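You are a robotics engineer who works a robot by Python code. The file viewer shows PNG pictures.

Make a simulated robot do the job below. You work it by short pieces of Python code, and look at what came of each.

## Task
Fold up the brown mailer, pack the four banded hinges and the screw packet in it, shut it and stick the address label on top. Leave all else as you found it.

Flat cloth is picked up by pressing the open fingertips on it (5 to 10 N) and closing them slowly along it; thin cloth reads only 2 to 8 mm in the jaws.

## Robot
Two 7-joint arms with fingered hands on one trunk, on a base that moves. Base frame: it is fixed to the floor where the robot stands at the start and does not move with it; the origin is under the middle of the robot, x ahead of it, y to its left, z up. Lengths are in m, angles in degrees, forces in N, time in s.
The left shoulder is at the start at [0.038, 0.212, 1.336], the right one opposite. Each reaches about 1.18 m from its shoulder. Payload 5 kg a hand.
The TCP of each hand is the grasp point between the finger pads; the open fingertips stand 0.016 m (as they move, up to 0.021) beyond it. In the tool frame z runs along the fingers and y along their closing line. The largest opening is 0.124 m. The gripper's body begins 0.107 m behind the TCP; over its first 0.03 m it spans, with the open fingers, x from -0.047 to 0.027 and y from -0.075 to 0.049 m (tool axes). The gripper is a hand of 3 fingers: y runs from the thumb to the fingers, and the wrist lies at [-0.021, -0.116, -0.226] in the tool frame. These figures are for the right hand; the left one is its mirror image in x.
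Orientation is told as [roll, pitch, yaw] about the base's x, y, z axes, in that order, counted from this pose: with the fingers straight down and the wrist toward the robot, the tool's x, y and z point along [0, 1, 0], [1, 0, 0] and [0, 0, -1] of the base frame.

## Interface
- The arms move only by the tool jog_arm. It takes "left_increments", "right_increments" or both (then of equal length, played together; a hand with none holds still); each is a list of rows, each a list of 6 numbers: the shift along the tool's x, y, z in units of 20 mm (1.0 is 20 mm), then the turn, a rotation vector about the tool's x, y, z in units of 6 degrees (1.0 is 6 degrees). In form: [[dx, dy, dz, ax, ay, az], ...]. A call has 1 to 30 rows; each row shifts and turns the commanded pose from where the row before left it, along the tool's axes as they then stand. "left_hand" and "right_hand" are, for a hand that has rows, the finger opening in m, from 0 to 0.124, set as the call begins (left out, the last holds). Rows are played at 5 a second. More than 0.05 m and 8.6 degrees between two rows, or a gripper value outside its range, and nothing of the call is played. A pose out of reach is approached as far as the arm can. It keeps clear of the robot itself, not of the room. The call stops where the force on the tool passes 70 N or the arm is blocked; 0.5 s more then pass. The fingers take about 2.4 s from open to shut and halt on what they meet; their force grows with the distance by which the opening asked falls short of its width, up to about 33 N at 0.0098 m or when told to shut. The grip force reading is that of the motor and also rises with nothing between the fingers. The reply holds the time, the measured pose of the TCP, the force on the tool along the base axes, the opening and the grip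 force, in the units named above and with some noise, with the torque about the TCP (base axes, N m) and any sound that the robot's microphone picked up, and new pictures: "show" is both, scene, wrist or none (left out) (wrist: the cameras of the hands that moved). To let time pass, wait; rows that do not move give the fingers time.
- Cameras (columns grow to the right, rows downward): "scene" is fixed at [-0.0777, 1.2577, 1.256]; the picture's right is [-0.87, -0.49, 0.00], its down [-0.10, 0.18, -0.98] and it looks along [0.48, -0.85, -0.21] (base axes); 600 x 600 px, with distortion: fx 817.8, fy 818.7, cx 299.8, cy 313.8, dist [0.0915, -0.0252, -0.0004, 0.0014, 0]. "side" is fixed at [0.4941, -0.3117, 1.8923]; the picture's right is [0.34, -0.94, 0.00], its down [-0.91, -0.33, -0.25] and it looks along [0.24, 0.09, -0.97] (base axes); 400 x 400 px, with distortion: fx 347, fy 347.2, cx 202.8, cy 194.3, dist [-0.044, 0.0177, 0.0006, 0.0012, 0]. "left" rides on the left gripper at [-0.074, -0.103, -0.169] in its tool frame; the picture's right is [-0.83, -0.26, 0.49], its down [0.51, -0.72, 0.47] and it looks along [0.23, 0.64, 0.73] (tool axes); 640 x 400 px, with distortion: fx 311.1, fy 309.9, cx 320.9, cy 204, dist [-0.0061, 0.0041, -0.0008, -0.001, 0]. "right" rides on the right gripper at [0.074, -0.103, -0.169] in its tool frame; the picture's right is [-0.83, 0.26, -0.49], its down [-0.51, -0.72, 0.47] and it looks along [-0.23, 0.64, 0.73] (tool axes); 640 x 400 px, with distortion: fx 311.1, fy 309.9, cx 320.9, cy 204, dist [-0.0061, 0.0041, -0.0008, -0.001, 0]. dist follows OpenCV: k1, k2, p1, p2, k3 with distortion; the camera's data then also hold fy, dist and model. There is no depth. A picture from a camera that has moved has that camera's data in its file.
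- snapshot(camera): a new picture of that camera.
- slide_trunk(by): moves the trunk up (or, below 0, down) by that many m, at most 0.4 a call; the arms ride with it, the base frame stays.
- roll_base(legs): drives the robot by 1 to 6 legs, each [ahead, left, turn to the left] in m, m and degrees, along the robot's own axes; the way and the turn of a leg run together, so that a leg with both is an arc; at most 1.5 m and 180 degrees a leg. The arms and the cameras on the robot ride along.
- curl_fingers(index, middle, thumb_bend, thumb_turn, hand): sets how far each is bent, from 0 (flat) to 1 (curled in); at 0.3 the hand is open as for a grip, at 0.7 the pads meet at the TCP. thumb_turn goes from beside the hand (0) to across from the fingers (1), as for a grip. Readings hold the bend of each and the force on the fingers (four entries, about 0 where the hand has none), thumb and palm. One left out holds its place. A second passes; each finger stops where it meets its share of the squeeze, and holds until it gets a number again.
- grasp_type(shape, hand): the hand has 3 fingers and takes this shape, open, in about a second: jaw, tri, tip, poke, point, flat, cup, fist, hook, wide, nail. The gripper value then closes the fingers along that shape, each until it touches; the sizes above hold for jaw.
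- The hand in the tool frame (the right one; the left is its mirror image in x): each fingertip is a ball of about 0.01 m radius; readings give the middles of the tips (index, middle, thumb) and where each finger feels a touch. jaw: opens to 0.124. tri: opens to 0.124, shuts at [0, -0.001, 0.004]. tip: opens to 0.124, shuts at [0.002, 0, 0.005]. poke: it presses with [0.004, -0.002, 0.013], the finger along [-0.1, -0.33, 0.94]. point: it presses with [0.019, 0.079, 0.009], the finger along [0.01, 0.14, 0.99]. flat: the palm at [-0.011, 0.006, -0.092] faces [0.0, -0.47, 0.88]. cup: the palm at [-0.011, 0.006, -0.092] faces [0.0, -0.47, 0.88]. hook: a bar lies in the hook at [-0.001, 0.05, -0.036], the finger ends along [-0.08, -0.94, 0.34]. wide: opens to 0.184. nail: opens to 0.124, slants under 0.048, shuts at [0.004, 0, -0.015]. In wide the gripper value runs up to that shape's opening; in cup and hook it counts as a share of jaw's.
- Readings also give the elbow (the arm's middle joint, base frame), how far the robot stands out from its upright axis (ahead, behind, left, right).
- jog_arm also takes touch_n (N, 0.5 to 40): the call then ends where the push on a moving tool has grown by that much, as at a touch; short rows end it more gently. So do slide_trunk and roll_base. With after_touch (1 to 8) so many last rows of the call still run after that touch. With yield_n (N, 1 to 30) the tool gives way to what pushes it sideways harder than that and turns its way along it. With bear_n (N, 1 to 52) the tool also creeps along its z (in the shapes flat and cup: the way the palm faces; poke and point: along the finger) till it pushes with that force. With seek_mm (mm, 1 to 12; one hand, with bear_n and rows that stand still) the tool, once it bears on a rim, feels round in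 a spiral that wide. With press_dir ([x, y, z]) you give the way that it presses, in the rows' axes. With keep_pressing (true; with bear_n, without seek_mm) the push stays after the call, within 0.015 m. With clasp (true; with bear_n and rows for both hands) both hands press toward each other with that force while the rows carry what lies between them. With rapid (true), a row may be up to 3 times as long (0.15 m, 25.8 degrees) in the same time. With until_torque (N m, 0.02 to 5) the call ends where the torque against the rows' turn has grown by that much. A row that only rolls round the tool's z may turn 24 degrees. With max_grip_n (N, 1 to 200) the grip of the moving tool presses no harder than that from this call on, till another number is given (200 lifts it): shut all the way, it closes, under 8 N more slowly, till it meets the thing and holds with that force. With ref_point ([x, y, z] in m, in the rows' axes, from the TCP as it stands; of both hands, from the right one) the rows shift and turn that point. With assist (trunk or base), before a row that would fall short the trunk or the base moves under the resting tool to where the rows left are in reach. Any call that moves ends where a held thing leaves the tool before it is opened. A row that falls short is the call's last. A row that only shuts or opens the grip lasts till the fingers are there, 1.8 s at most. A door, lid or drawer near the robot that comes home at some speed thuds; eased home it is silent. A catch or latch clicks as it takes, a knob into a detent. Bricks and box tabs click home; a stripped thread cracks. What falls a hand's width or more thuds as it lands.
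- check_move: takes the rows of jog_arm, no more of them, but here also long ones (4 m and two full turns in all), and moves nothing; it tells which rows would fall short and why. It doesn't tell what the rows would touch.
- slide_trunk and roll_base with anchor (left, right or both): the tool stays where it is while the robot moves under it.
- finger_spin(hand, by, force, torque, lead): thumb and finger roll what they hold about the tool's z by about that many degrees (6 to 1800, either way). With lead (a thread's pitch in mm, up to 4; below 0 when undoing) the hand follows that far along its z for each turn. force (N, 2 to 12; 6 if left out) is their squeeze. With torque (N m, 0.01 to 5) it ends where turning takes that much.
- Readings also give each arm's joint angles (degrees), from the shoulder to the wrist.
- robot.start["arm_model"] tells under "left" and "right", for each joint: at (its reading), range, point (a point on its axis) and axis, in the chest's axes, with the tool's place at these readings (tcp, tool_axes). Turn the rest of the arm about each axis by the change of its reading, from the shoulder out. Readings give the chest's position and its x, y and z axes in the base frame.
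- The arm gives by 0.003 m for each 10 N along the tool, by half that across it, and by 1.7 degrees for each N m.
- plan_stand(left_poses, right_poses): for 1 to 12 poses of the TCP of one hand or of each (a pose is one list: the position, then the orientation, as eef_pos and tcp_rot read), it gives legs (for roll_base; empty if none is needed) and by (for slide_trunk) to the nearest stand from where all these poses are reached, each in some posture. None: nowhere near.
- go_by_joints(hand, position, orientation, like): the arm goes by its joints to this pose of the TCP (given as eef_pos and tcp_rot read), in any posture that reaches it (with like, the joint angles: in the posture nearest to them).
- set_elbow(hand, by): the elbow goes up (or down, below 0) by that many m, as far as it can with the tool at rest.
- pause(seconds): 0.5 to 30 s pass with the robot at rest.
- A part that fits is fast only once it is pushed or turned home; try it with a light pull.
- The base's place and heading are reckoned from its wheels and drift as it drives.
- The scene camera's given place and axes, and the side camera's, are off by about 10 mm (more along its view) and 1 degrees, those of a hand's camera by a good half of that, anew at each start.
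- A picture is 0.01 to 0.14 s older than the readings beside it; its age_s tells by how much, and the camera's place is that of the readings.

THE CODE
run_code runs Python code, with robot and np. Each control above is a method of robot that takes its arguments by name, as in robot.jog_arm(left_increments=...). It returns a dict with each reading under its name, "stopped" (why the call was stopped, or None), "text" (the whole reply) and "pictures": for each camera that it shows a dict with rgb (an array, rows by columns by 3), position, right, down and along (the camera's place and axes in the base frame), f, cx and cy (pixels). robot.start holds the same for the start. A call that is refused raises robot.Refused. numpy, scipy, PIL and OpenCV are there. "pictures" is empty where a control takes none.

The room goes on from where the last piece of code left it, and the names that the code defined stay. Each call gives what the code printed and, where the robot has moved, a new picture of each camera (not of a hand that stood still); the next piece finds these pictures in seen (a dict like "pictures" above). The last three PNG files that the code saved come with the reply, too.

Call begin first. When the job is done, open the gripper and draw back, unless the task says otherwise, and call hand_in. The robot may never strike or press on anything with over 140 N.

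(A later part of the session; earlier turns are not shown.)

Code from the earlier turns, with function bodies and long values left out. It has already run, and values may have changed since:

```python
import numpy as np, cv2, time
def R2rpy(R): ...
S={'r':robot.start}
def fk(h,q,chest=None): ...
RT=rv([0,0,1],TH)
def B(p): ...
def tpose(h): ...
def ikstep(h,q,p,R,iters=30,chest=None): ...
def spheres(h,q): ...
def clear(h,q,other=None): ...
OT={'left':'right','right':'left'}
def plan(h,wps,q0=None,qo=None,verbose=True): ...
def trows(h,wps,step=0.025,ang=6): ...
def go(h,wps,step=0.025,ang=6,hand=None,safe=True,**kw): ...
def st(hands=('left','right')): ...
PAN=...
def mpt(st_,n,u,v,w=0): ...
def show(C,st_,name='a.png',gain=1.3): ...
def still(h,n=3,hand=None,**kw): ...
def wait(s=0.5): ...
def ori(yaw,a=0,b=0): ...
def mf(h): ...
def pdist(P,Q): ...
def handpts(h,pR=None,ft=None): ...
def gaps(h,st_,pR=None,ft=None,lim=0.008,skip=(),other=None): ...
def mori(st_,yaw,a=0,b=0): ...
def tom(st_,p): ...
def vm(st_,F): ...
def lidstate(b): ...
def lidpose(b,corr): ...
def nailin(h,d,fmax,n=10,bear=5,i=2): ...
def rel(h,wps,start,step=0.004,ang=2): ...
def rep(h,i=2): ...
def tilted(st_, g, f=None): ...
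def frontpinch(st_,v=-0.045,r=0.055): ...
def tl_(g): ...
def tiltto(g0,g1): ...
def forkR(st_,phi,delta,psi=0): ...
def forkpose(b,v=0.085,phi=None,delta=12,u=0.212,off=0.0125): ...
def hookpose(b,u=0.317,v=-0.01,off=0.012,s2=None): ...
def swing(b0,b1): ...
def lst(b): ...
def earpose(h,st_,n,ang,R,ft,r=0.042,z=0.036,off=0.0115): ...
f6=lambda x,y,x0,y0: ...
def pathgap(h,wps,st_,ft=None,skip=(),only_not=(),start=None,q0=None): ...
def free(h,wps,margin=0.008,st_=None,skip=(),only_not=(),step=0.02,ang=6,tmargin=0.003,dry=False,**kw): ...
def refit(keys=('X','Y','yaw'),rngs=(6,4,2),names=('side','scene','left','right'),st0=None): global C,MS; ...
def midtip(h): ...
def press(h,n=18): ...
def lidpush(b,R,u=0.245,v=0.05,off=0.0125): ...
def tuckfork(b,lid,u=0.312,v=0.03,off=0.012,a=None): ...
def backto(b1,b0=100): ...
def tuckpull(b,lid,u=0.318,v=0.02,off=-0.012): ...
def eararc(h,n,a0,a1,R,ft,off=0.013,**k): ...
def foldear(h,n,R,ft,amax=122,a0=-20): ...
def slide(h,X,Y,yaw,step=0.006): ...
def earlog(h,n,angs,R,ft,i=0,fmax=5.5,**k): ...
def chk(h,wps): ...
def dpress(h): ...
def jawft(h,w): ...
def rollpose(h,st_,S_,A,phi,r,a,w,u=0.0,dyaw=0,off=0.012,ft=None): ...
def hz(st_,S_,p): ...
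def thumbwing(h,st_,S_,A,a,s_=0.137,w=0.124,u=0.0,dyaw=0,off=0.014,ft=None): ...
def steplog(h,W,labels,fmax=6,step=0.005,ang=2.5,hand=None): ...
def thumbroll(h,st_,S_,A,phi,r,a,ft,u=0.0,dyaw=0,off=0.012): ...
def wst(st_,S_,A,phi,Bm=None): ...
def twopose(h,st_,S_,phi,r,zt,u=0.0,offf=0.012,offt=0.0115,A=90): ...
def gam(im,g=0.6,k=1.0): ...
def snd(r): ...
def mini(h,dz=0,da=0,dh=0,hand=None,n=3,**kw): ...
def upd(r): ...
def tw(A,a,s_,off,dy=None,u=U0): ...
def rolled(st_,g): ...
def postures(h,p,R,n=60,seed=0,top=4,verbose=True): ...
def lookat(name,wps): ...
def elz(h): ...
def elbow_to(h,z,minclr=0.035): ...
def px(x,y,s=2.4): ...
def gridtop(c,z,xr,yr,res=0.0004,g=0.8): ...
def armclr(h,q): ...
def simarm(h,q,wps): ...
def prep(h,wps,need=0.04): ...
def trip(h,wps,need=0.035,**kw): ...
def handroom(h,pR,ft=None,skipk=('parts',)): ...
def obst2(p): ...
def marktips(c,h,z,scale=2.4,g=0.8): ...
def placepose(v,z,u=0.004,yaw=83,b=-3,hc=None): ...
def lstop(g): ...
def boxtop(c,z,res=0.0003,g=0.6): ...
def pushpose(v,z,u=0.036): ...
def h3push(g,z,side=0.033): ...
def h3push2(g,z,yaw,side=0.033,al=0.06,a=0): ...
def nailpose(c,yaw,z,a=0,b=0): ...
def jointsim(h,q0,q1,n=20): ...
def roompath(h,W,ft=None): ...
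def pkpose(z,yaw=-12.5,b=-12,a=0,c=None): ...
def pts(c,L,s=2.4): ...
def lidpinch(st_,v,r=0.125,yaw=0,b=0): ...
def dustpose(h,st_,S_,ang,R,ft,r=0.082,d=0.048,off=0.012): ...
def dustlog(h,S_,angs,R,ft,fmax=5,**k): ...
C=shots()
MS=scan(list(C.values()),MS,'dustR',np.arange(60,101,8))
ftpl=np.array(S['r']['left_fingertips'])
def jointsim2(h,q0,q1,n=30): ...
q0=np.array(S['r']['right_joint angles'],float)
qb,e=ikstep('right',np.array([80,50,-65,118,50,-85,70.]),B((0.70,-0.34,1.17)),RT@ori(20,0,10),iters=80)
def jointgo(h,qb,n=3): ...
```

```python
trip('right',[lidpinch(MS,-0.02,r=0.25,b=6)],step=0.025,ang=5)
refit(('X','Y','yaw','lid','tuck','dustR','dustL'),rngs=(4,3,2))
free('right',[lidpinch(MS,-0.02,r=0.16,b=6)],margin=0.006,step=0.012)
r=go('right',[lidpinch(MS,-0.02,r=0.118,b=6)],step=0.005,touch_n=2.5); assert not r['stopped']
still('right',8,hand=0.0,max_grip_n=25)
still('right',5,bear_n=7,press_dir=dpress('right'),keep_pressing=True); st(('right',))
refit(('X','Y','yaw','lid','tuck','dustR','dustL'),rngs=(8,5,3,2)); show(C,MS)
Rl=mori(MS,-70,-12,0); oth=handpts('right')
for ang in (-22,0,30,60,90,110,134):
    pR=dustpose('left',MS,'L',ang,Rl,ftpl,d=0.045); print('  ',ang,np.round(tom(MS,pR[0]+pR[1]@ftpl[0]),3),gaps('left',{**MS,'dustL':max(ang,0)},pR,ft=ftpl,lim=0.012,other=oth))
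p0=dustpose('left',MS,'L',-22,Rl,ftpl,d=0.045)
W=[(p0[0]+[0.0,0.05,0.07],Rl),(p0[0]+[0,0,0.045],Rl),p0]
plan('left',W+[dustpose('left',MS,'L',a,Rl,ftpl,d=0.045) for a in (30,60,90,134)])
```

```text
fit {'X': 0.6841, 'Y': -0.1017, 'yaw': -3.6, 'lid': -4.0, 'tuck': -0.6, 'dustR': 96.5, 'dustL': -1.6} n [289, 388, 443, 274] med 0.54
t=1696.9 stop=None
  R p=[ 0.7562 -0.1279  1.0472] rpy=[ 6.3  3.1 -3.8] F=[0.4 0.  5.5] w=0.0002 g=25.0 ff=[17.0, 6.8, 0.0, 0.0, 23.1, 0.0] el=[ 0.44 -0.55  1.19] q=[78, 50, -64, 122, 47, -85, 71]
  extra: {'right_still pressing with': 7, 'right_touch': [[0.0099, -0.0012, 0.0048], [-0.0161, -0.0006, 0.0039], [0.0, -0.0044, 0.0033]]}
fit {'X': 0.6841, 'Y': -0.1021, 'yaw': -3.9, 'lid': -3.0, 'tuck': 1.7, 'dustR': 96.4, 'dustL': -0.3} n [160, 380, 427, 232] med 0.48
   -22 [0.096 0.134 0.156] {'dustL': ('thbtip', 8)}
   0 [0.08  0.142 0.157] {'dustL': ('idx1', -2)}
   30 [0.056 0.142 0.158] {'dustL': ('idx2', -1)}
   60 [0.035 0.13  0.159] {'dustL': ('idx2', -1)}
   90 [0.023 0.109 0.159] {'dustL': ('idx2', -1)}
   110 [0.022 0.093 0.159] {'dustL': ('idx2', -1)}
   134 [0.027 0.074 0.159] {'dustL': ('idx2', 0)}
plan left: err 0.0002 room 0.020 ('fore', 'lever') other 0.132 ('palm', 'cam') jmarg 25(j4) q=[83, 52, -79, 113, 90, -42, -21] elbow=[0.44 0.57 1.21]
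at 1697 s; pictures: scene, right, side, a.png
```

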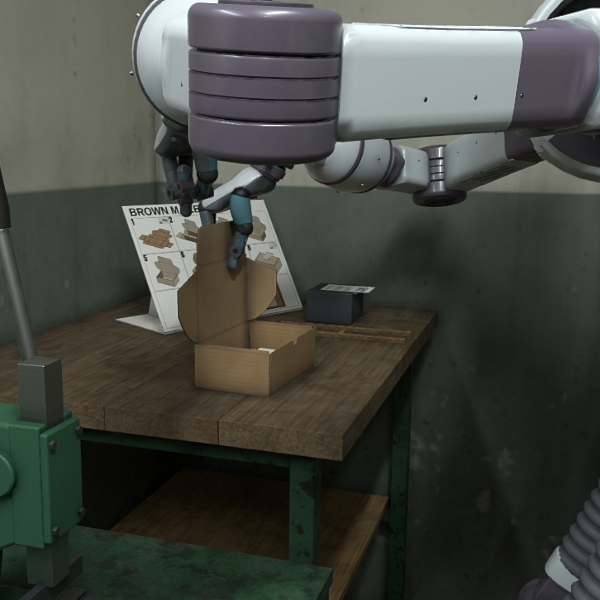

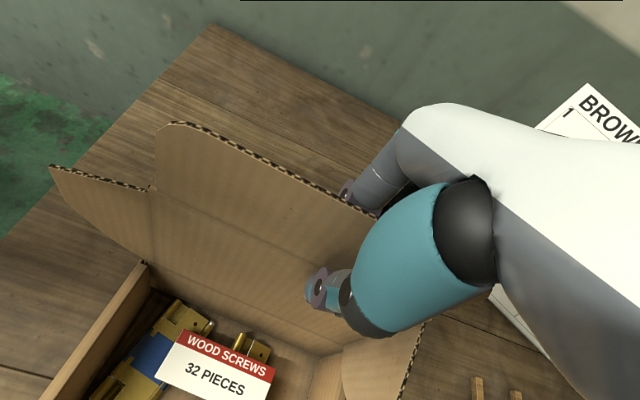

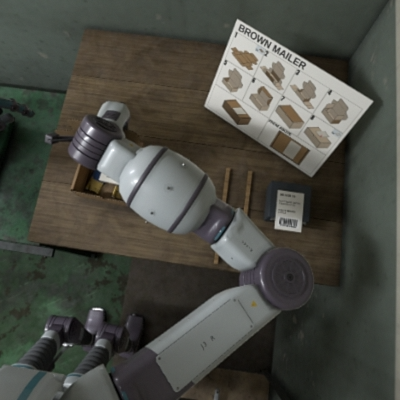

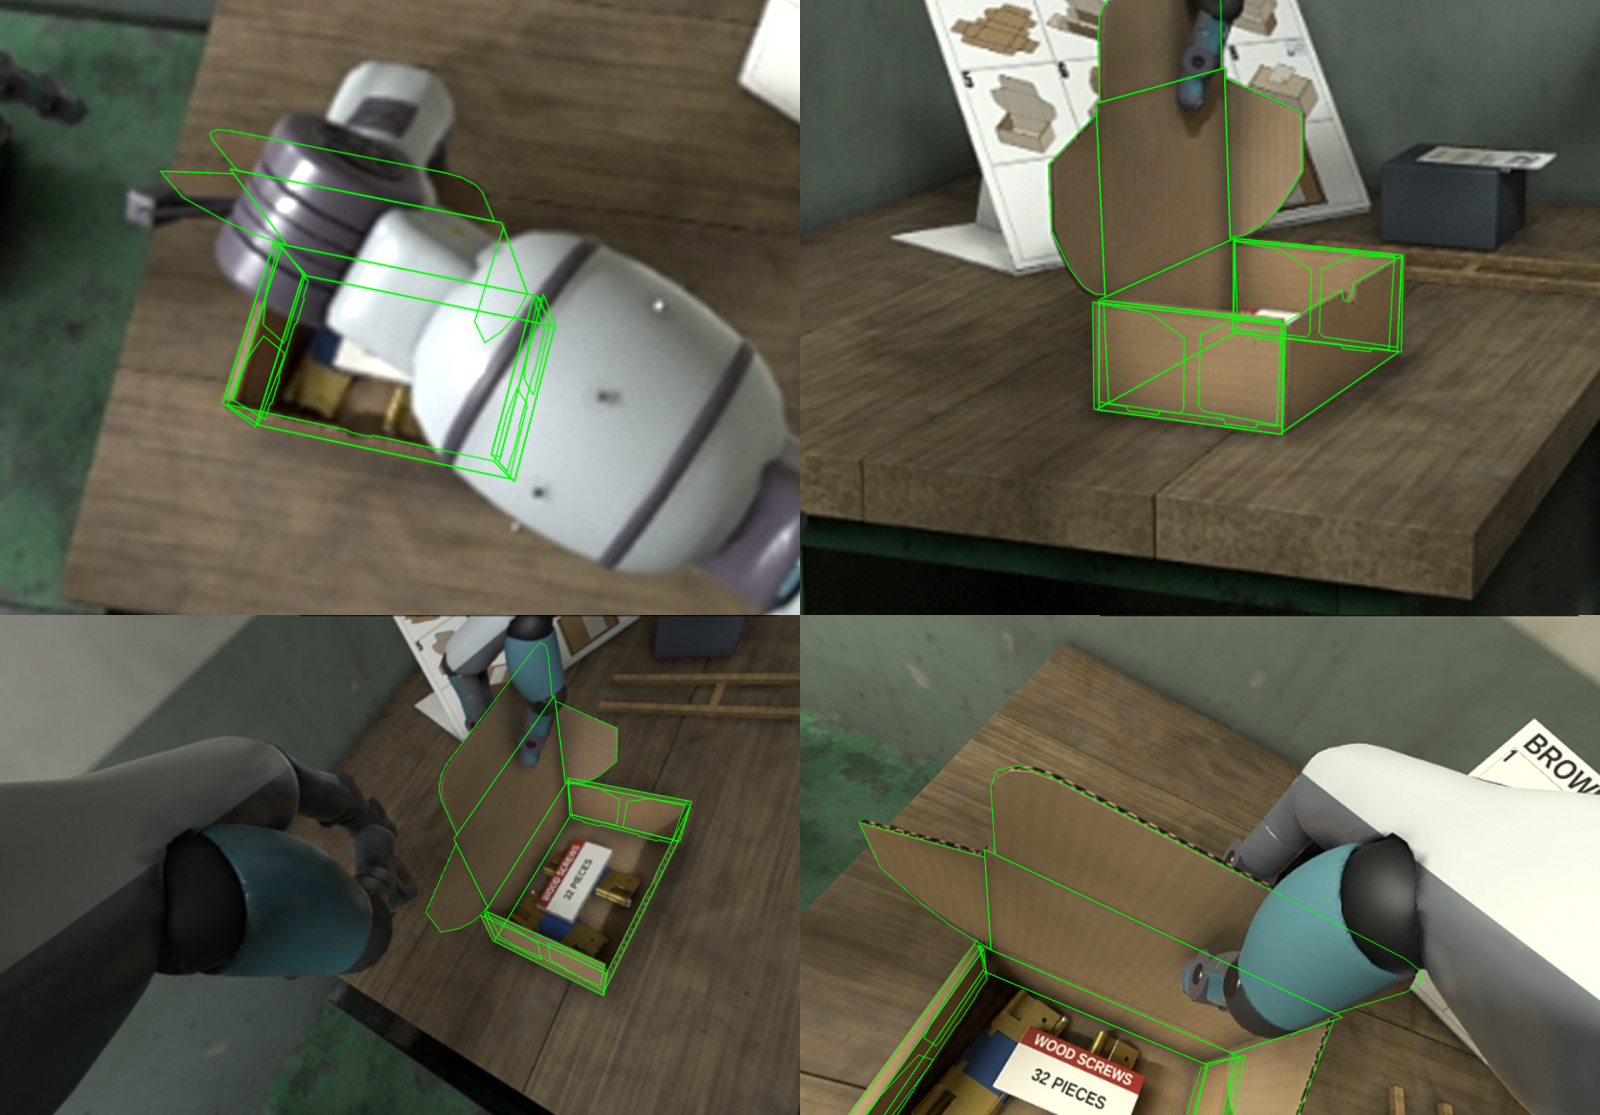

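```python
for yaw,a,b in ((-55,-8,0),(-55,-8,6),(-45,-8,0),(-65,-6,8),(-60,-4,0)):
    Rl=mori(MS,yaw,a,b); p0=dustpose('left',MS,'L',-22,Rl,ftpl,d=0.045)
    W=[(p0[0]+[-0.01,0.01,0.08],Rl),(p0[0]+[0,0,0.045],Rl),p0]
    print(yaw,a,b,[gaps('left',{**MS,'dustL':max(ang,0)},dustpose('left',MS,'L',ang,Rl,ftpl,d=0.045),ft=ftpl,lim=0.012,other=oth,skip=('idx',)) for ang in (-22,0,30,90,134)],gaps('left',{**MS,'dustL':130},dustpose('left',MS,'L',130,Rl,ftpl,d=0.045)))
    plan('left',W+[dustpose('left',MS,'L',a,Rl,ftpl,d=0.045) for a in (30,60,90,134)])
```

```text
-55 -8 0 [{'dustL': ('thbtip', 2)}, {}, {}, {}, {}] {'dustL': ('idx2', -2)}
plan left: err 0.0001 room 0.076 ('fore', 'lever') other 0.118 ('palm', 'cam') jmarg 22(j4) q=[84, 53, -81, 122, 65, -45, 13] elbow=[0.44 0.58 1.22]
-55 -8 6 [{'dustL': ('thbtip', 2)}, {}, {}, {}, {}] {'dustL': ('idx2', -2)}
plan left: err 0.0001 room 0.092 ('fore', 'lever') other 0.111 ('palm', 'cam') jmarg 19(j4) q=[84, 53, -81, 125, 56, -48, 17] elbow=[0.44 0.58 1.22]
-45 -8 0 [{'dustL': ('thbtip', 2)}, {}, {}, {}, {}] {'dustL': ('idx2', -2)}
plan left: err 0.0000 room 0.102 ('fore', 'press') other 0.113 ('palm', 'cam') jmarg 17(j4) q=[83, 53, -81, 127, 51, -50, 32] elbow=[0.44 0.58 1.21]
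-65 -6 8 [{'dustL': ('thbtip', 4)}, {}, {}, {}, {}] {'dustL': ('idx2', -2)}
plan left: err 0.0002 room 0.073 ('fore', 'lever') other 0.110 ('palm', 'cam') jmarg 23(j4) q=[86, 52, -81, 121, 68, -47, 0] elbow=[0.45 0.57 1.23]
-60 -4 0 [{'dustL': ('thbtip', 5)}, {}, {}, {}, {}] {'dustL': ('idx2', -3)}
plan left: err 0.0000 room 0.066 ('fore', 'lever') other 0.113 ('palm', 'cam') jmarg 25(j4) q=[87, 51, -81, 119, 74, -49, 4] elbow=[0.45 0.57 1.23]
at 1697 s; pictures: none, as the robot has not moved
```

```python
Rl=mori(MS,-60,-6,0); kw=dict(d=0.045,r=0.086)
p0=dustpose('left',MS,'L',-15,Rl,ftpl,**kw)
W=[(p0[0]+[-0.01,0.01,0.08],Rl),(p0[0]+[0,0,0.045],Rl),p0]
trip('left',W,margin=0.004,step=0.015,ang=5); st(('left',))
dustlog('left','L',[-3,8,20,32,44,56,68,80,90,100],Rl,ftpl,**kw)
refit(('X','Y','yaw','lid','tuck','dustL'),rngs=(8,5,3,2),st0={**MS,'dustL':100}); show(C,MS)
```

```text
t=1701.7 stop=None
  L p=[0.768  0.1055 1.0053] rpy=[  0.4  -6.  -64.1] F=[ 0.1 -0.8 -0.2] w=0.0000 g=0.1 ff=[0.1, 0.0, 0.1, 0.0, 0.1, 0.1] el=[0.44 0.58 1.23] q=[85, 53, -78, 109, 85, -47, -13]
  extra: {'right_still pressing with': 7, 'right_touch': [[0.0093, -0.0011, 0.006], [-0.0146, -0.0001, 0.0038], [0.0016, -0.0039, 0.0026]]}
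-3 [0.082 0.142 0.16 ] F [-0.1  0.1 -1. ] ff [0.0] oth [0.5 3.4 7.8]
8 [0.075 0.144 0.162] F [ 1.   0.8 -0.1] ff [0.7] oth [-0.7  2.3  6.6]
20 [0.065 0.142 0.16 ] F [ 1.9 -0.6  0.8] ff [1.9] oth [-0.7  2.8  7.5]
32 [0.055 0.144 0.162] F [2.9 0.5 2. ] ff [2.3] oth [-1.3  2.1  7.6]
44 [0.044 0.139 0.162] F [1.7 1.2 0.6] ff [2.7] oth [-2.4  2.1  7. ]
56 [0.038 0.133 0.163] F [2.1 1.9 2.2] ff [2.7] oth [-0.7  0.7  7.5]
68 [0.032 0.124 0.162] F [1.9 2.4 1.5] ff [2.7] oth [-1.7  1.7  6.9]
80 [0.027 0.119 0.164] F [ 1.6  2.1 -0.5] ff [2.4] oth [-0.9  1.9  7.6]
90 [0.022 0.108 0.165] F [ 0.1  0.6 -1.6] ff [2.1] oth [1.  1.1 6.1]
100 [0.022 0.1   0.163] F [ 0.1  1.5 -0.9] ff [1.6] oth [0.1 1.4 8. ]
fit {'X': 0.6784, 'Y': -0.1073, 'yaw': -0.2, 'lid': -4.6, 'tuck': 2.3, 'dustL': 99.0} n [155, 414, 416, 200] med 0.47
at 1712 s; pictures: scene, left, side, a.png
```

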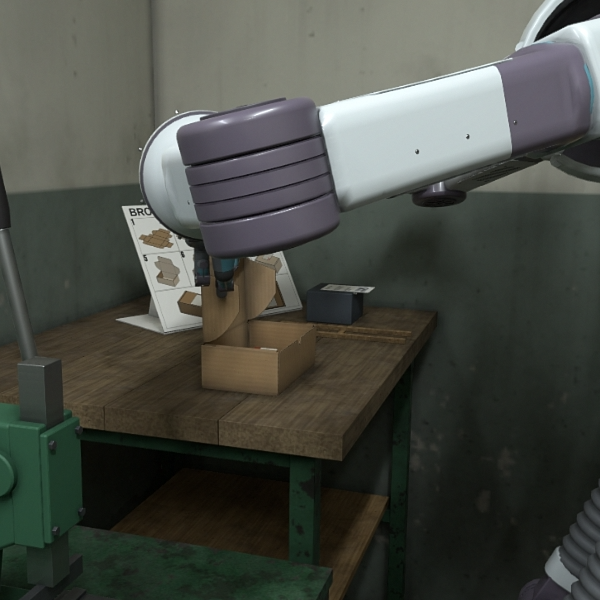

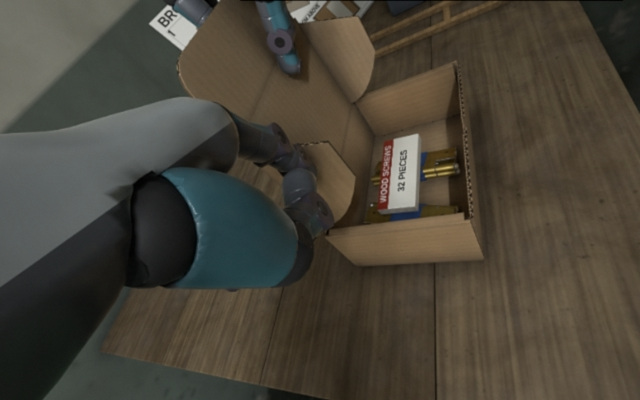

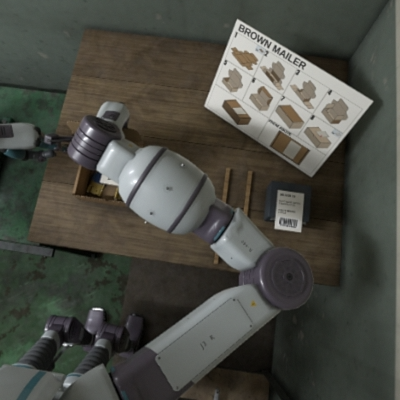

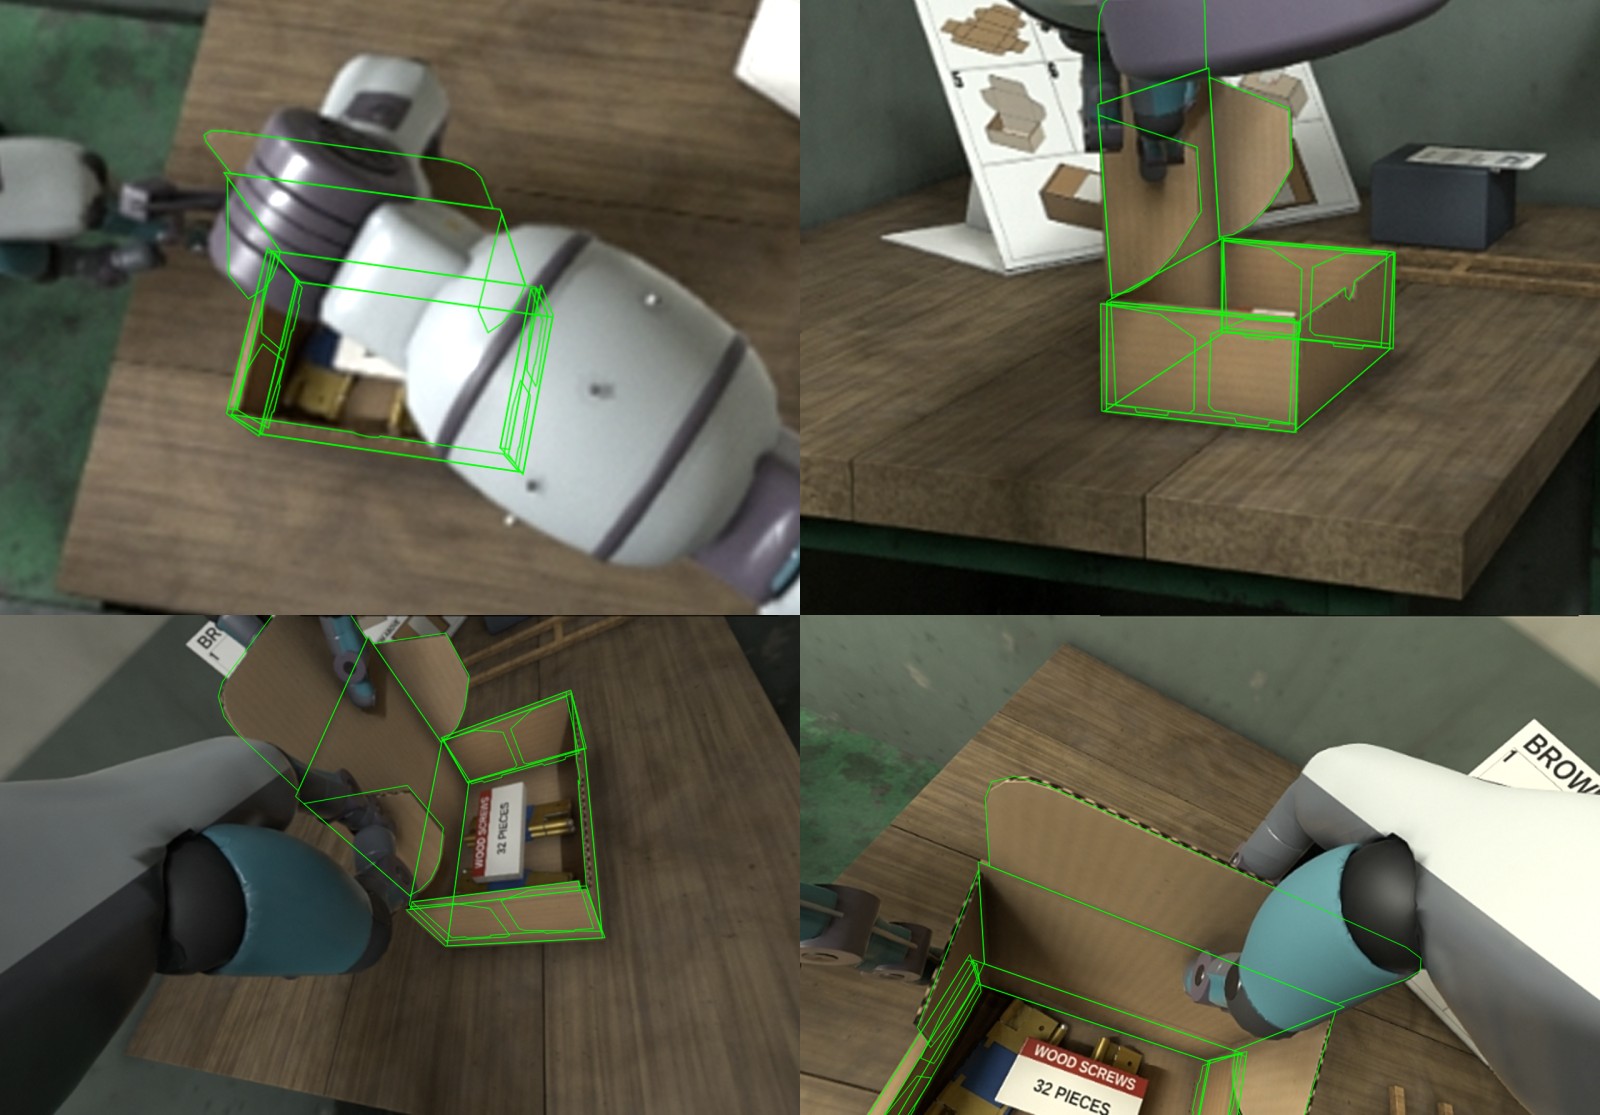

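```python
dustlog('left','L',[106,113,120,127],Rl,ftpl,**kw)
refit(('X','Y','yaw','lid','dustL'),rngs=(6,4,2),st0={**MS,'dustL':127})
r=go('left',[dustpose('left',MS,'L',a,Rl,ftpl,**kw) for a in (112,98,84,66)],step=0.008,safe=False); wait(1.5)
refit(('X','Y','yaw','lid','dustL','dustR'),rngs=(8,5,3,2),st0={**MS,'dustL':88}); show(C,MS)
```

```text
106 [0.023 0.098 0.165] F [-0.1  0.8 -0.7] ff [1.4] oth [0.3 1.6 6. ]
113 [0.024 0.09  0.165] F [-0.   2.8 -1.3] ff [2.1] oth [0.7 1.6 6.8]
120 [0.025 0.085 0.165] F [-1.5  0.5  0.3] ff [1.7] oth [1.4 1.5 6.5]
127 [0.026 0.081 0.164] F [-0.8  2.2  0.9] ff [2.0] oth [0.5 1.5 7.3]
fit {'X': 0.6773, 'Y': -0.108, 'yaw': -0.4, 'lid': -4.9, 'dustL': 123.5} n [154, 412, 426, 198] med 0.61
fit {'X': 0.678, 'Y': -0.107, 'yaw': -0.5, 'lid': -4.7, 'dustL': 82.2, 'dustR': 96.9} n [168, 412, 413, 205] med 0.58
at 1719 s; pictures: scene, left, side, a.png
```

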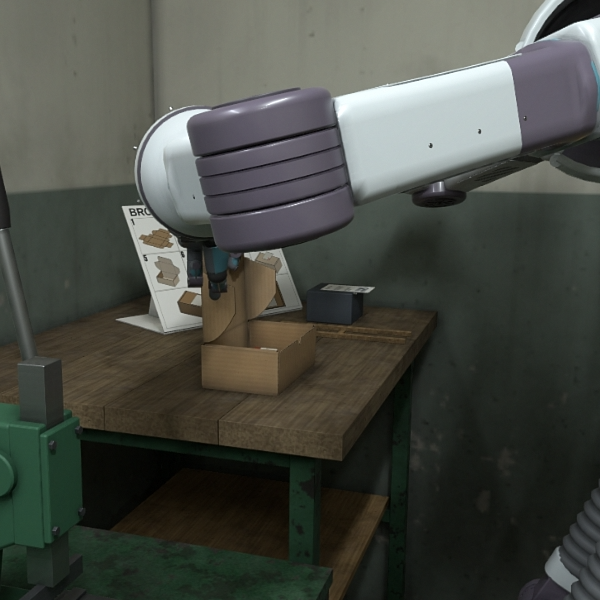

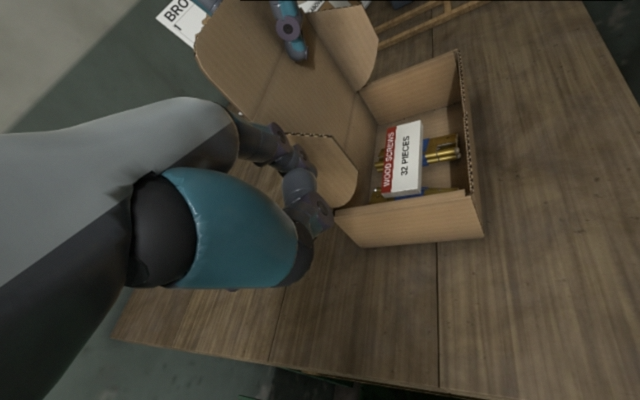

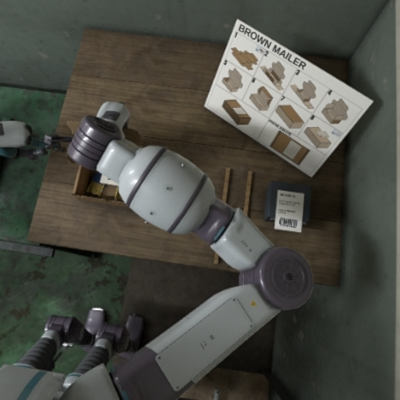

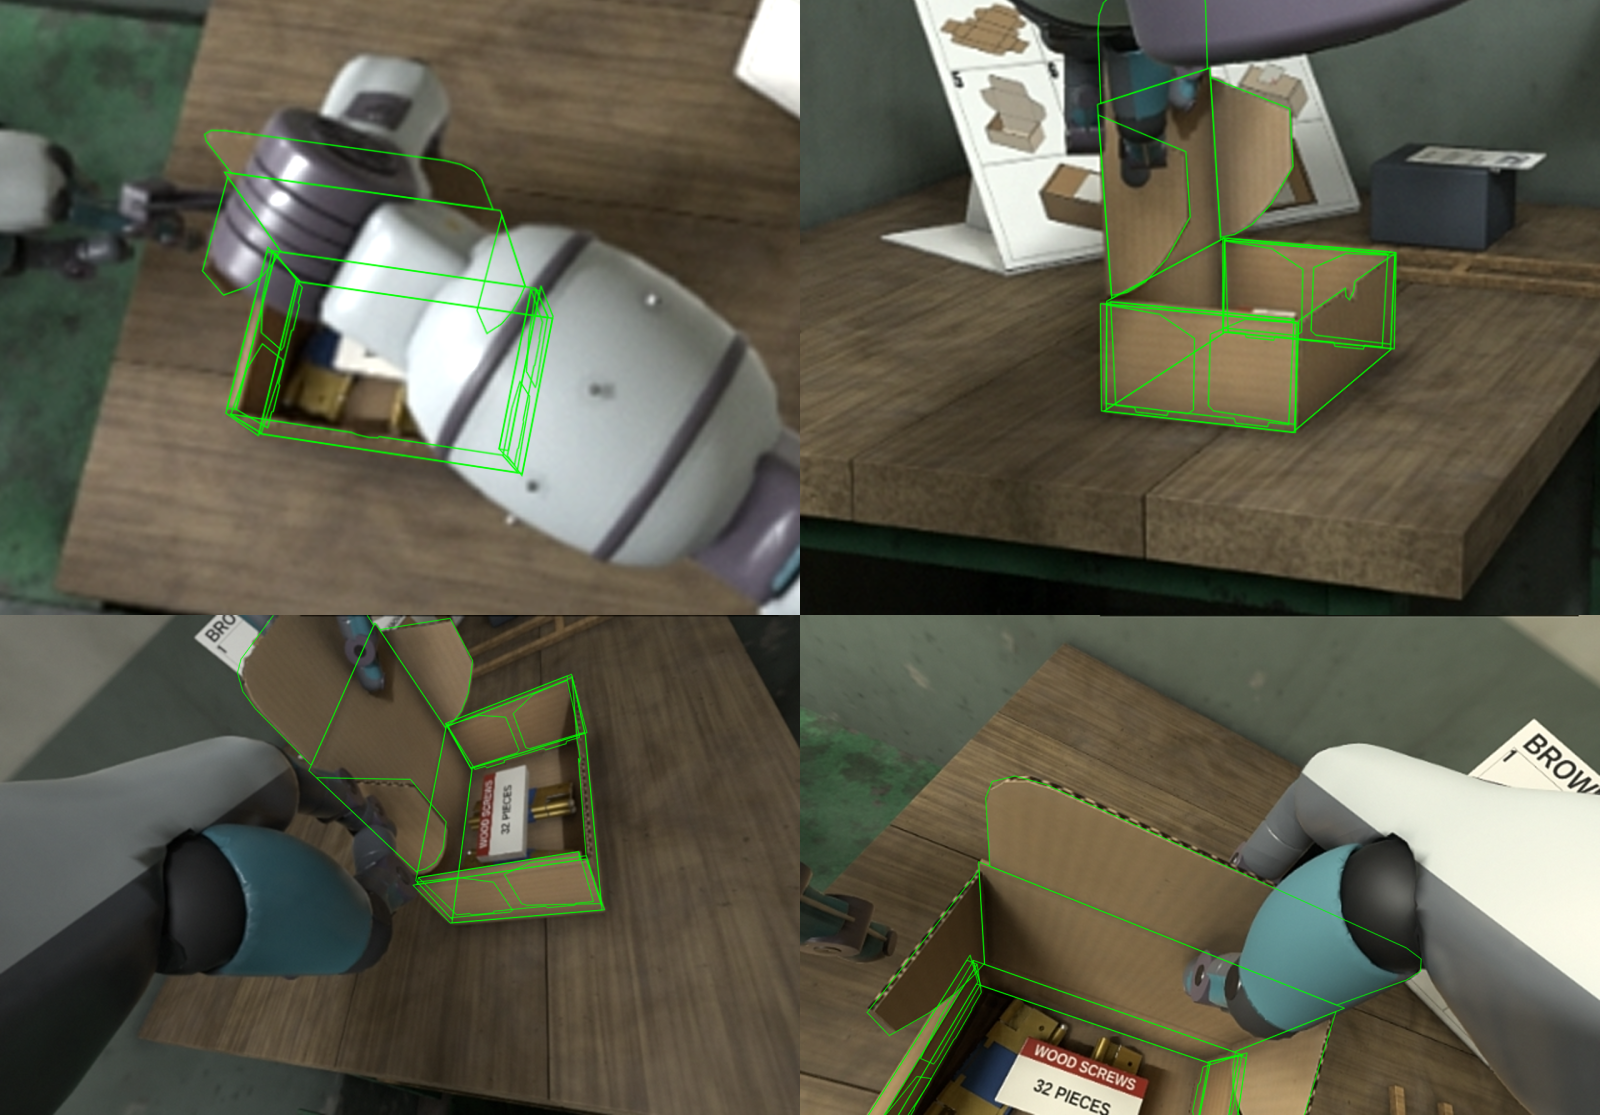

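```python
r=go('left',[dustpose('left',MS,'L',a,Rl,ftpl,**kw) for a in (80,95,110,122)],step=0.008,safe=False)
dustlog('left','L',[128,133],Rl,ftpl,**kw)
refit(('dustL',),rngs=(6,4,2),st0={**MS,'dustL':130})
r=go('left',[dustpose('left',MS,'L',a,Rl,ftpl,**kw) for a in (118,104,88,66)],step=0.008,safe=False); wait(1.5)
refit(('X','Y','yaw','lid','dustL','dustR'),rngs=(6,4,3,2),st0={**MS,'dustL':88}); show(C,MS); st()
```

```text
128 [0.027 0.079 0.165] F [-1.3  1.3 -0.3] ff [1.6] oth [1.9 2.  6.5]
133 [0.028 0.075 0.164] F [-2.4  2.   0.9] ff [1.9] oth [1.5 1.9 6.6]
fit {'dustL': 131.9} n [156, 408, 417, 199] med 0.62
fit {'X': 0.678, 'Y': -0.1091, 'yaw': -0.4, 'lid': -4.8, 'dustL': 89.5, 'dustR': 98.3} n [155, 414, 419, 189] med 0.52
t=1725.6 stop=None
  L p=[0.6967 0.0975 1.0093] rpy=[  0.2  -6.2 -63.7] F=[-0.1  0.1  0. ] w=0.1189 g=0.0 ff=[0.0, 0.0, 0.0, 0.0, 0.0, 0.0] el=[0.41 0.6  1.24] q=[85, 57, -79, 120, 78, -46, -3]
  R p=[ 0.7545 -0.1275  1.0472] rpy=[ 6.2  3.1 -3.9] F=[0.6 1.3 6.5] w=0.0002 g=25.0 ff=[17.8, 6.8, 0.1, 0.1, 24.2, 0.1] el=[ 0.44 -0.55  1.19] q=[78, 50, -64, 122, 46, -85, 71]
  extra: {'right_still pressing with': 7, 'right_touch': [[0.0051, -0.0019, 0.0038], [-0.0159, 0.0005, 0.0033], [-0.002, -0.0043, 0.0028]]}
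at 1726 s; pictures: scene, side, a.png
```

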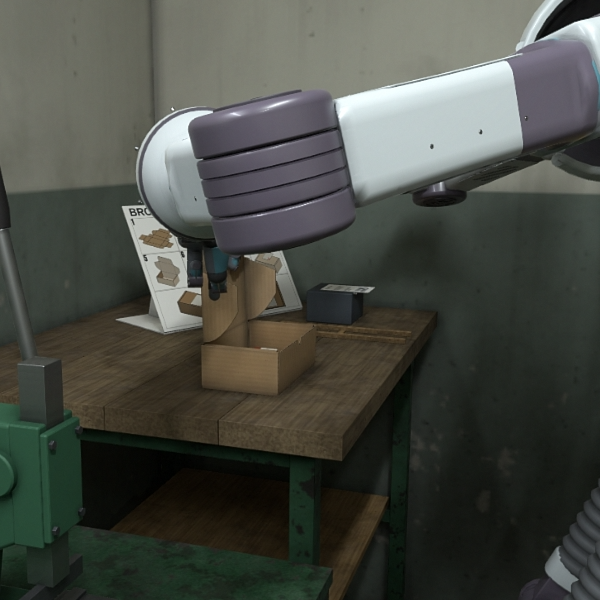

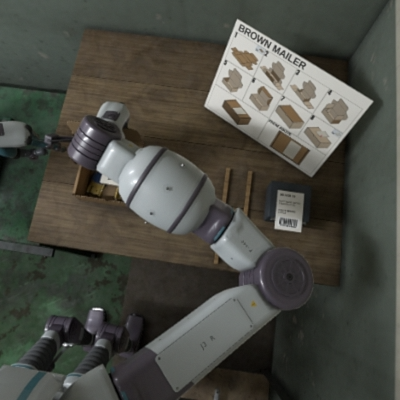

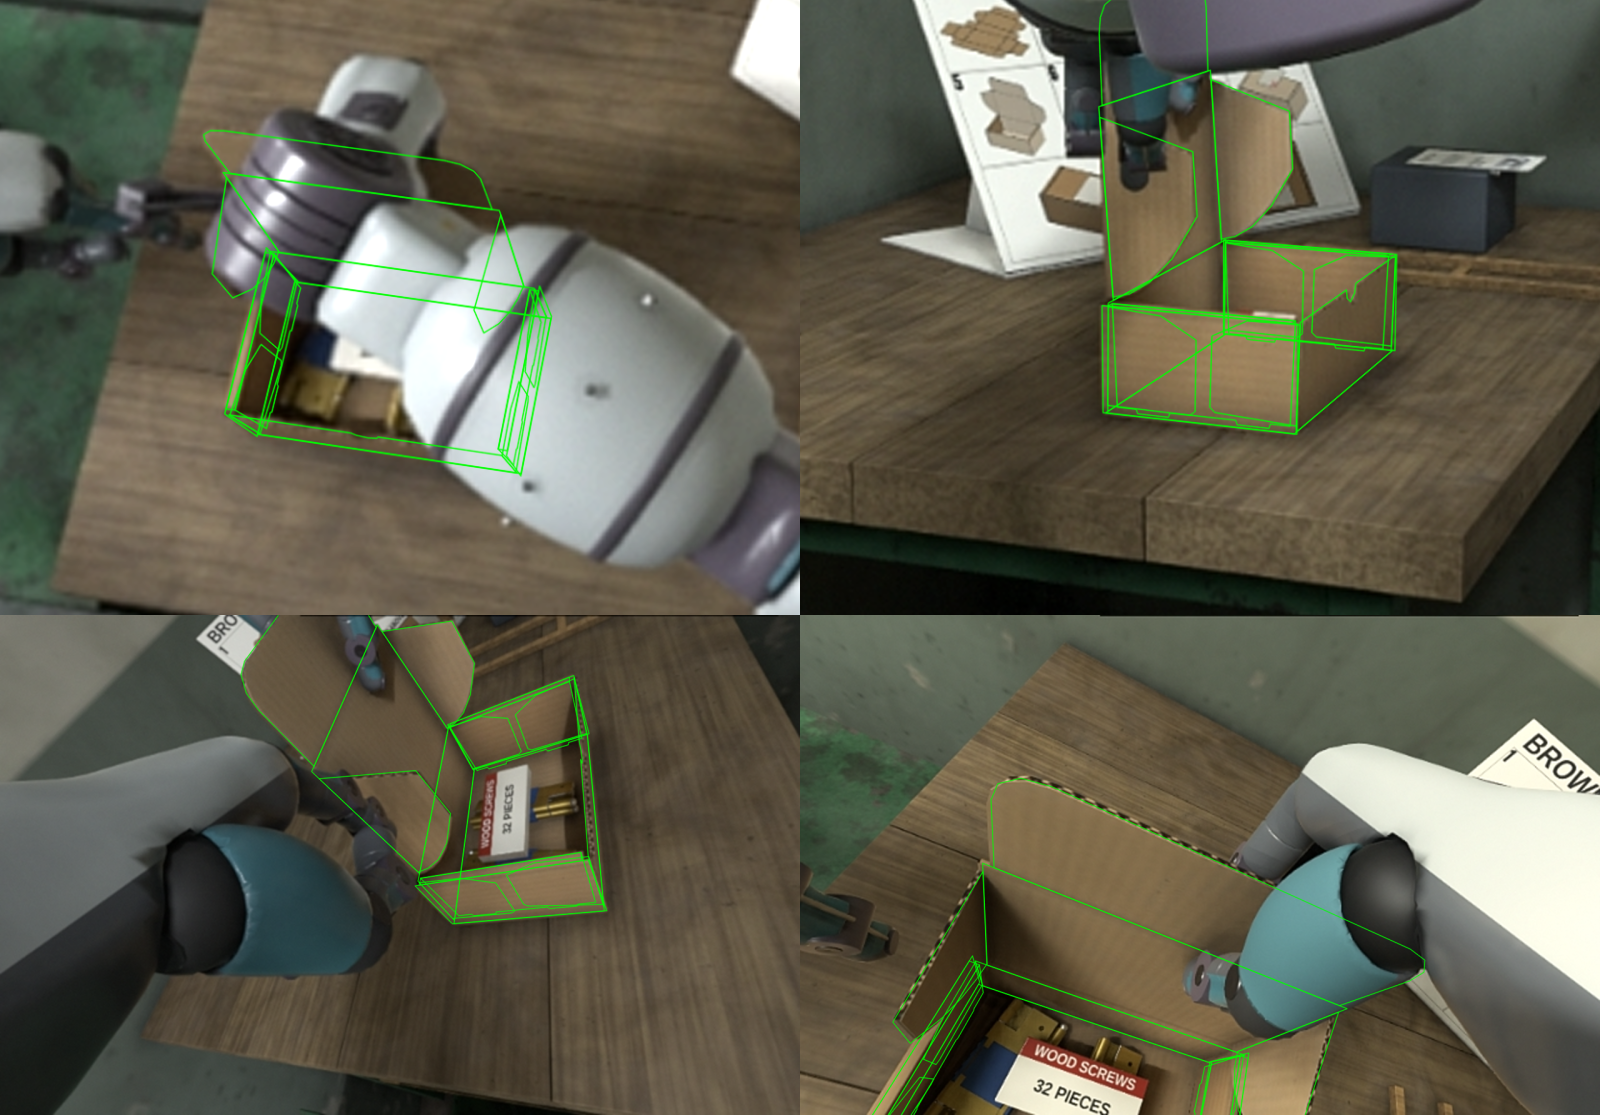

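```python
p,R=tpose('left'); trip('left',[(p+[-0.03,0.035,0.03],R),(np.array([0.64,0.15,1.03]),ori(-50,-5,0))],margin=0.002,step=0.02)
upd(robot.grasp_type(shape='jaw',hand='left')); still('left',10,hand=0.0,max_grip_n=8)
p,R=tpose('right'); r=go('right',[(p+[0,0,0.0015],R)],step=0.003,safe=False); still('right',5,hand=0.025)
refit(('X','Y','yaw','lid','tuck','dustR','dustL'),rngs=(5,3,2)); st()
UT=PAN['tuck'][1][0]
def tuckpinch(st_,phi,d=0.045,v=0.0,lag=0,b=0):
    s2={**st_,'tuck':phi}; R=mori(st_,0,90-st_['back']-st_['lid']-phi+lag,b)
    return mpt(s2,'tuck',UT+d,v,-0.001)-R@np.array([-0.003,-0.002,0.004]),R
W=[tuckpinch(MS,ph,lag=0.15*ph) for ph in (0,20,40,60,75,90)]
for ph,w in zip((0,20,40,60,75,90),W): print(ph,np.round(tom(MS,w[0]),3),np.round(R2rpy(w[1])),gaps('right',{**MS,'tuck':ph},w,ft=jawft('right',0.002),lim=0.015))
plan('right',W)
```

```text
fit {'X': 0.6781, 'Y': -0.108, 'yaw': -0.5, 'lid': -5.0, 'tuck': 4.2, 'dustR': 96.7, 'dustL': 91.3} n [157, 386, 425, 186] med 0.49
t=1737.8 stop=None
  L p=[0.6409 0.1495 1.0305] rpy=[ -0.2  -4.9 -50.2] F=[-0.1 -0.  -0. ] w=0.0002 g=7.8 ff=[0.0, 0.0, 0.0, 0.1, 0.0, 0.1] el=[0.34 0.65 1.26] q=[83, 68, -77, 132, 66, -49, 18]
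  R p=[ 0.7545 -0.1275  1.0476] rpy=[ 6.2  3.  -3.9] F=[0.1 0.2 0.3] w=0.0272 g=0.1 ff=[0.1, 0.0, 0.0, 0.0, 0.1, 0.0] el=[ 0.45 -0.55  1.19] q=[78, 50, -64, 122, 46, -85, 71]
0 [0.081 0.003 0.252] [ 0.  4. -1.] {'tuck': ('thbtip', -2)}
20 [0.064 0.003 0.251] [  0. -13.  -1.] {'tuck': ('thbtip', -2)}
40 [0.048 0.003 0.245] [  0. -30.  -1.] {'tuck': ('thbtip', -2)}
60 [0.036 0.003 0.234] [ -0. -47.  -1.] {'tuck': ('thbtip', -2)}
75 [0.03  0.003 0.223] [ -0. -60.  -1.] {'tuck': ('thbtip', -2)}
90 [0.026 0.003 0.211] [  0. -72.  -1.] {'tuck': ('thbtip', -2)}
plan right: err 0.0001 room 0.094 ('upper', 'rack') other 0.156 ('cam', 'palm') jmarg 4(j4) q=[60, 51, -89, 131, -65, -86, 98] elbow=[ 0.37 -0.55  1.1 ]
at 1738 s; pictures: scene, right, left, side
```

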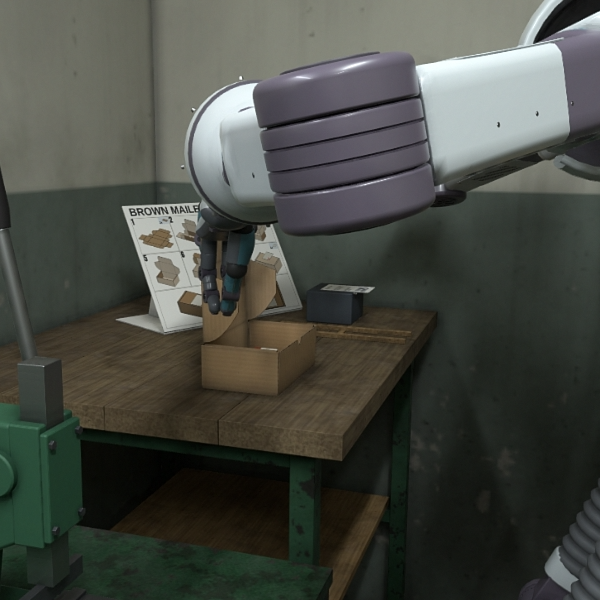

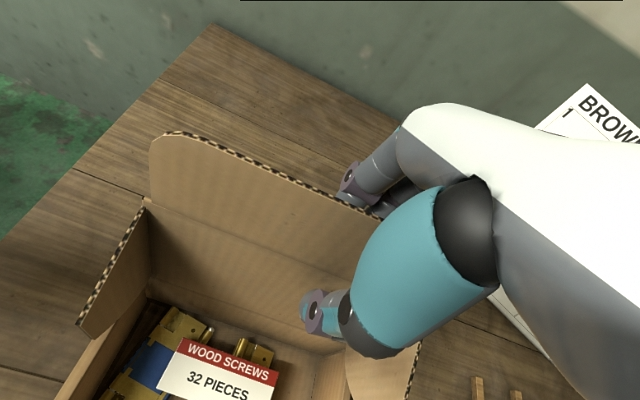

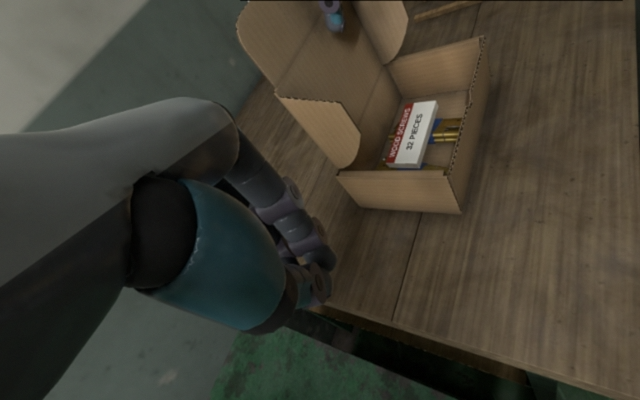

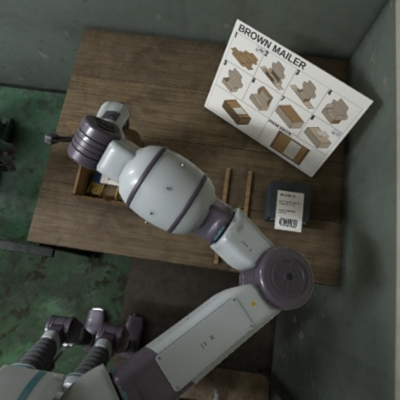

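```python
for b in (0,-10,10):
    W=[tuckpinch(MS,ph,lag=0.15*ph,b=b) for ph in (0,20,40,60,75,90)]
    plan('right',W); rows=trows('right',W,0.05,8); print(b,len(rows),robot.check_move(right_increments=rows)['text'][:400])
```

```text
plan right: err 0.0001 room 0.094 ('upper', 'rack') other 0.156 ('cam', 'palm') jmarg 4(j4) q=[60, 51, -89, 131, -65, -86, 98] elbow=[ 0.37 -0.55  1.1 ]
0 15 every row is in reach
right fingertips at the last pose, as now bent (base frame): [[0.721, 0.057, 1.079], [0.726, 0.033, 1.079], [0.707, 0.045, 1.036]]
plan right: err 0.0002 room 0.108 ('wrist', 'table') other 0.123 ('cam', 'palm') jmarg 5(j4) q=[72, 44, -102, 130, -61, -103, 93] elbow=[ 0.44 -0.52  1.12]
-10 16 every row is in reach
right fingertips at the last pose, as now bent (base frame): [[0.723, 0.057, 1.078], [0.724, 0.033, 1.08], [0.708, 0.045, 1.036]]
plan right: err 0.0002 room 0.080 ('upper', 'rack') other 0.189 ('cam', 'palm') jmarg 3(j4) q=[47, 55, -74, 131, -70, -69, 107] elbow=[ 0.31 -0.58  1.08]
10 15 every row is in reach
right fingertips at the last pose, as now bent (base frame): [[0.719, 0.057, 1.08], [0.728, 0.034, 1.078], [0.707, 0.044, 1.036]]
at 1738 s; pictures: scene, side
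```

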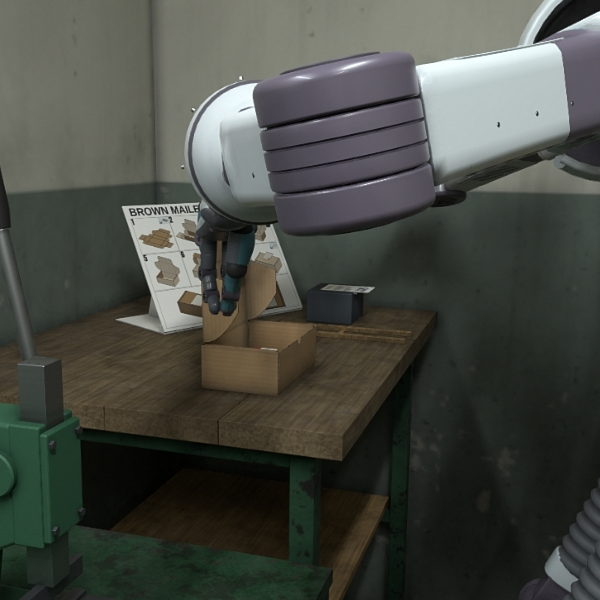

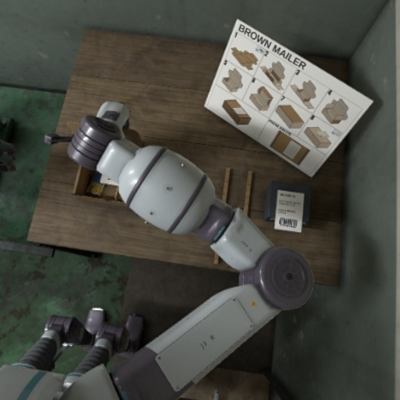

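```python
free('right',[tuckpinch(MS,2)],margin=0.002,step=0.008,ang=3)
still('right',7,hand=0.0,max_grip_n=20); st(('right',))
refit(('X','Y','yaw','lid','tuck'),rngs=(5,3,2))
p,R=tpose('right'); off0=p-tuckpinch(MS,MS['tuck'])[0]; print('off',off0)
def tucklog(phis,fmax=14):
    for ph in phis:
        w=tuckpinch(MS,ph,lag=0.12*ph); r=go('right',[(w[0]+off0*[0,1,0],w[1])],step=0.004,ang=2.5,safe=False); F=mf('right')
        print(ph,np.round(vm(MS,F),1),'T',np.round(RT.T@np.array(S['r']['right_wrist_torque']),2),S['r']['right_grip_width'],np.round(S['r']['right_joint angles']).astype(int).tolist())
        if r['stopped'] or np.linalg.norm(F)>fmax: print('halt'); return False
    return True
tucklog([8,16,24,32,39,46])
refit(('X','Y','yaw','lid','tuck'),rngs=(8,5,3,2),st0={**MS,'tuck':44}); show(C,MS)
```

```text
t=1742.8 stop=None
  R p=[ 0.7573 -0.1064  1.1013] rpy=[-0.   2.4 -0.7] F=[-0.  -0.1  0.1] w=0.0007 g=20.1 ff=[9.1, 7.6, 0.0, 0.0, 16.6, 0.0] el=[ 0.48 -0.52  1.22] q=[84, 45, -64, 121, 49, -94, 67]
  extra: {'right_touch': [[0.0086, -0.0013, 0.0031], [-0.0148, -0.0009, 0.0048], [-0.0009, -0.0033, 0.0034]]}
fit {'X': 0.6781, 'Y': -0.1075, 'yaw': -0.4, 'lid': -5.2, 'tuck': 1.5} n [134, 388, 429, 235] med 0.51
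off [-0.0008 -0.0013 -0.0027]
8 [-0.9  0.4 -2.4] T [-0.   -0.01  0.06] 0.0006 [84, 46, -66, 125, 44, -92, 69]
16 [-0.8 -0.9 -2. ] T [-0.04  0.03  0.06] 0.0008 [82, 48, -67, 130, 36, -91, 72]
24 [ 0.3 -0.1 -2.1] T [-0.01  0.06  0.07] 0.0008 [80, 49, -68, 133, 26, -90, 74]
32 [ 0.1 -1.3  3.3] T [0.01 0.06 0.04] 0.0 [78, 51, -71, 137, 15, -88, 77]
39 [-0.7 -0.3  3.5] T [0.01 0.06 0.08] 0.0 [75, 51, -72, 139, 6, -88, 79]
46 [-1.9 -4.8 13.4] T [-0.01  0.05  0.08] 0.0007 [72, 52, -75, 140, -5, -87, 81]
halt
fit {'X': 0.6801, 'Y': -0.1081, 'yaw': -0.3, 'lid': 2.5, 'tuck': 18.3} n [328, 410, 424, 85] med 0.52
at 1749 s; pictures: scene, right, side, a.png
```

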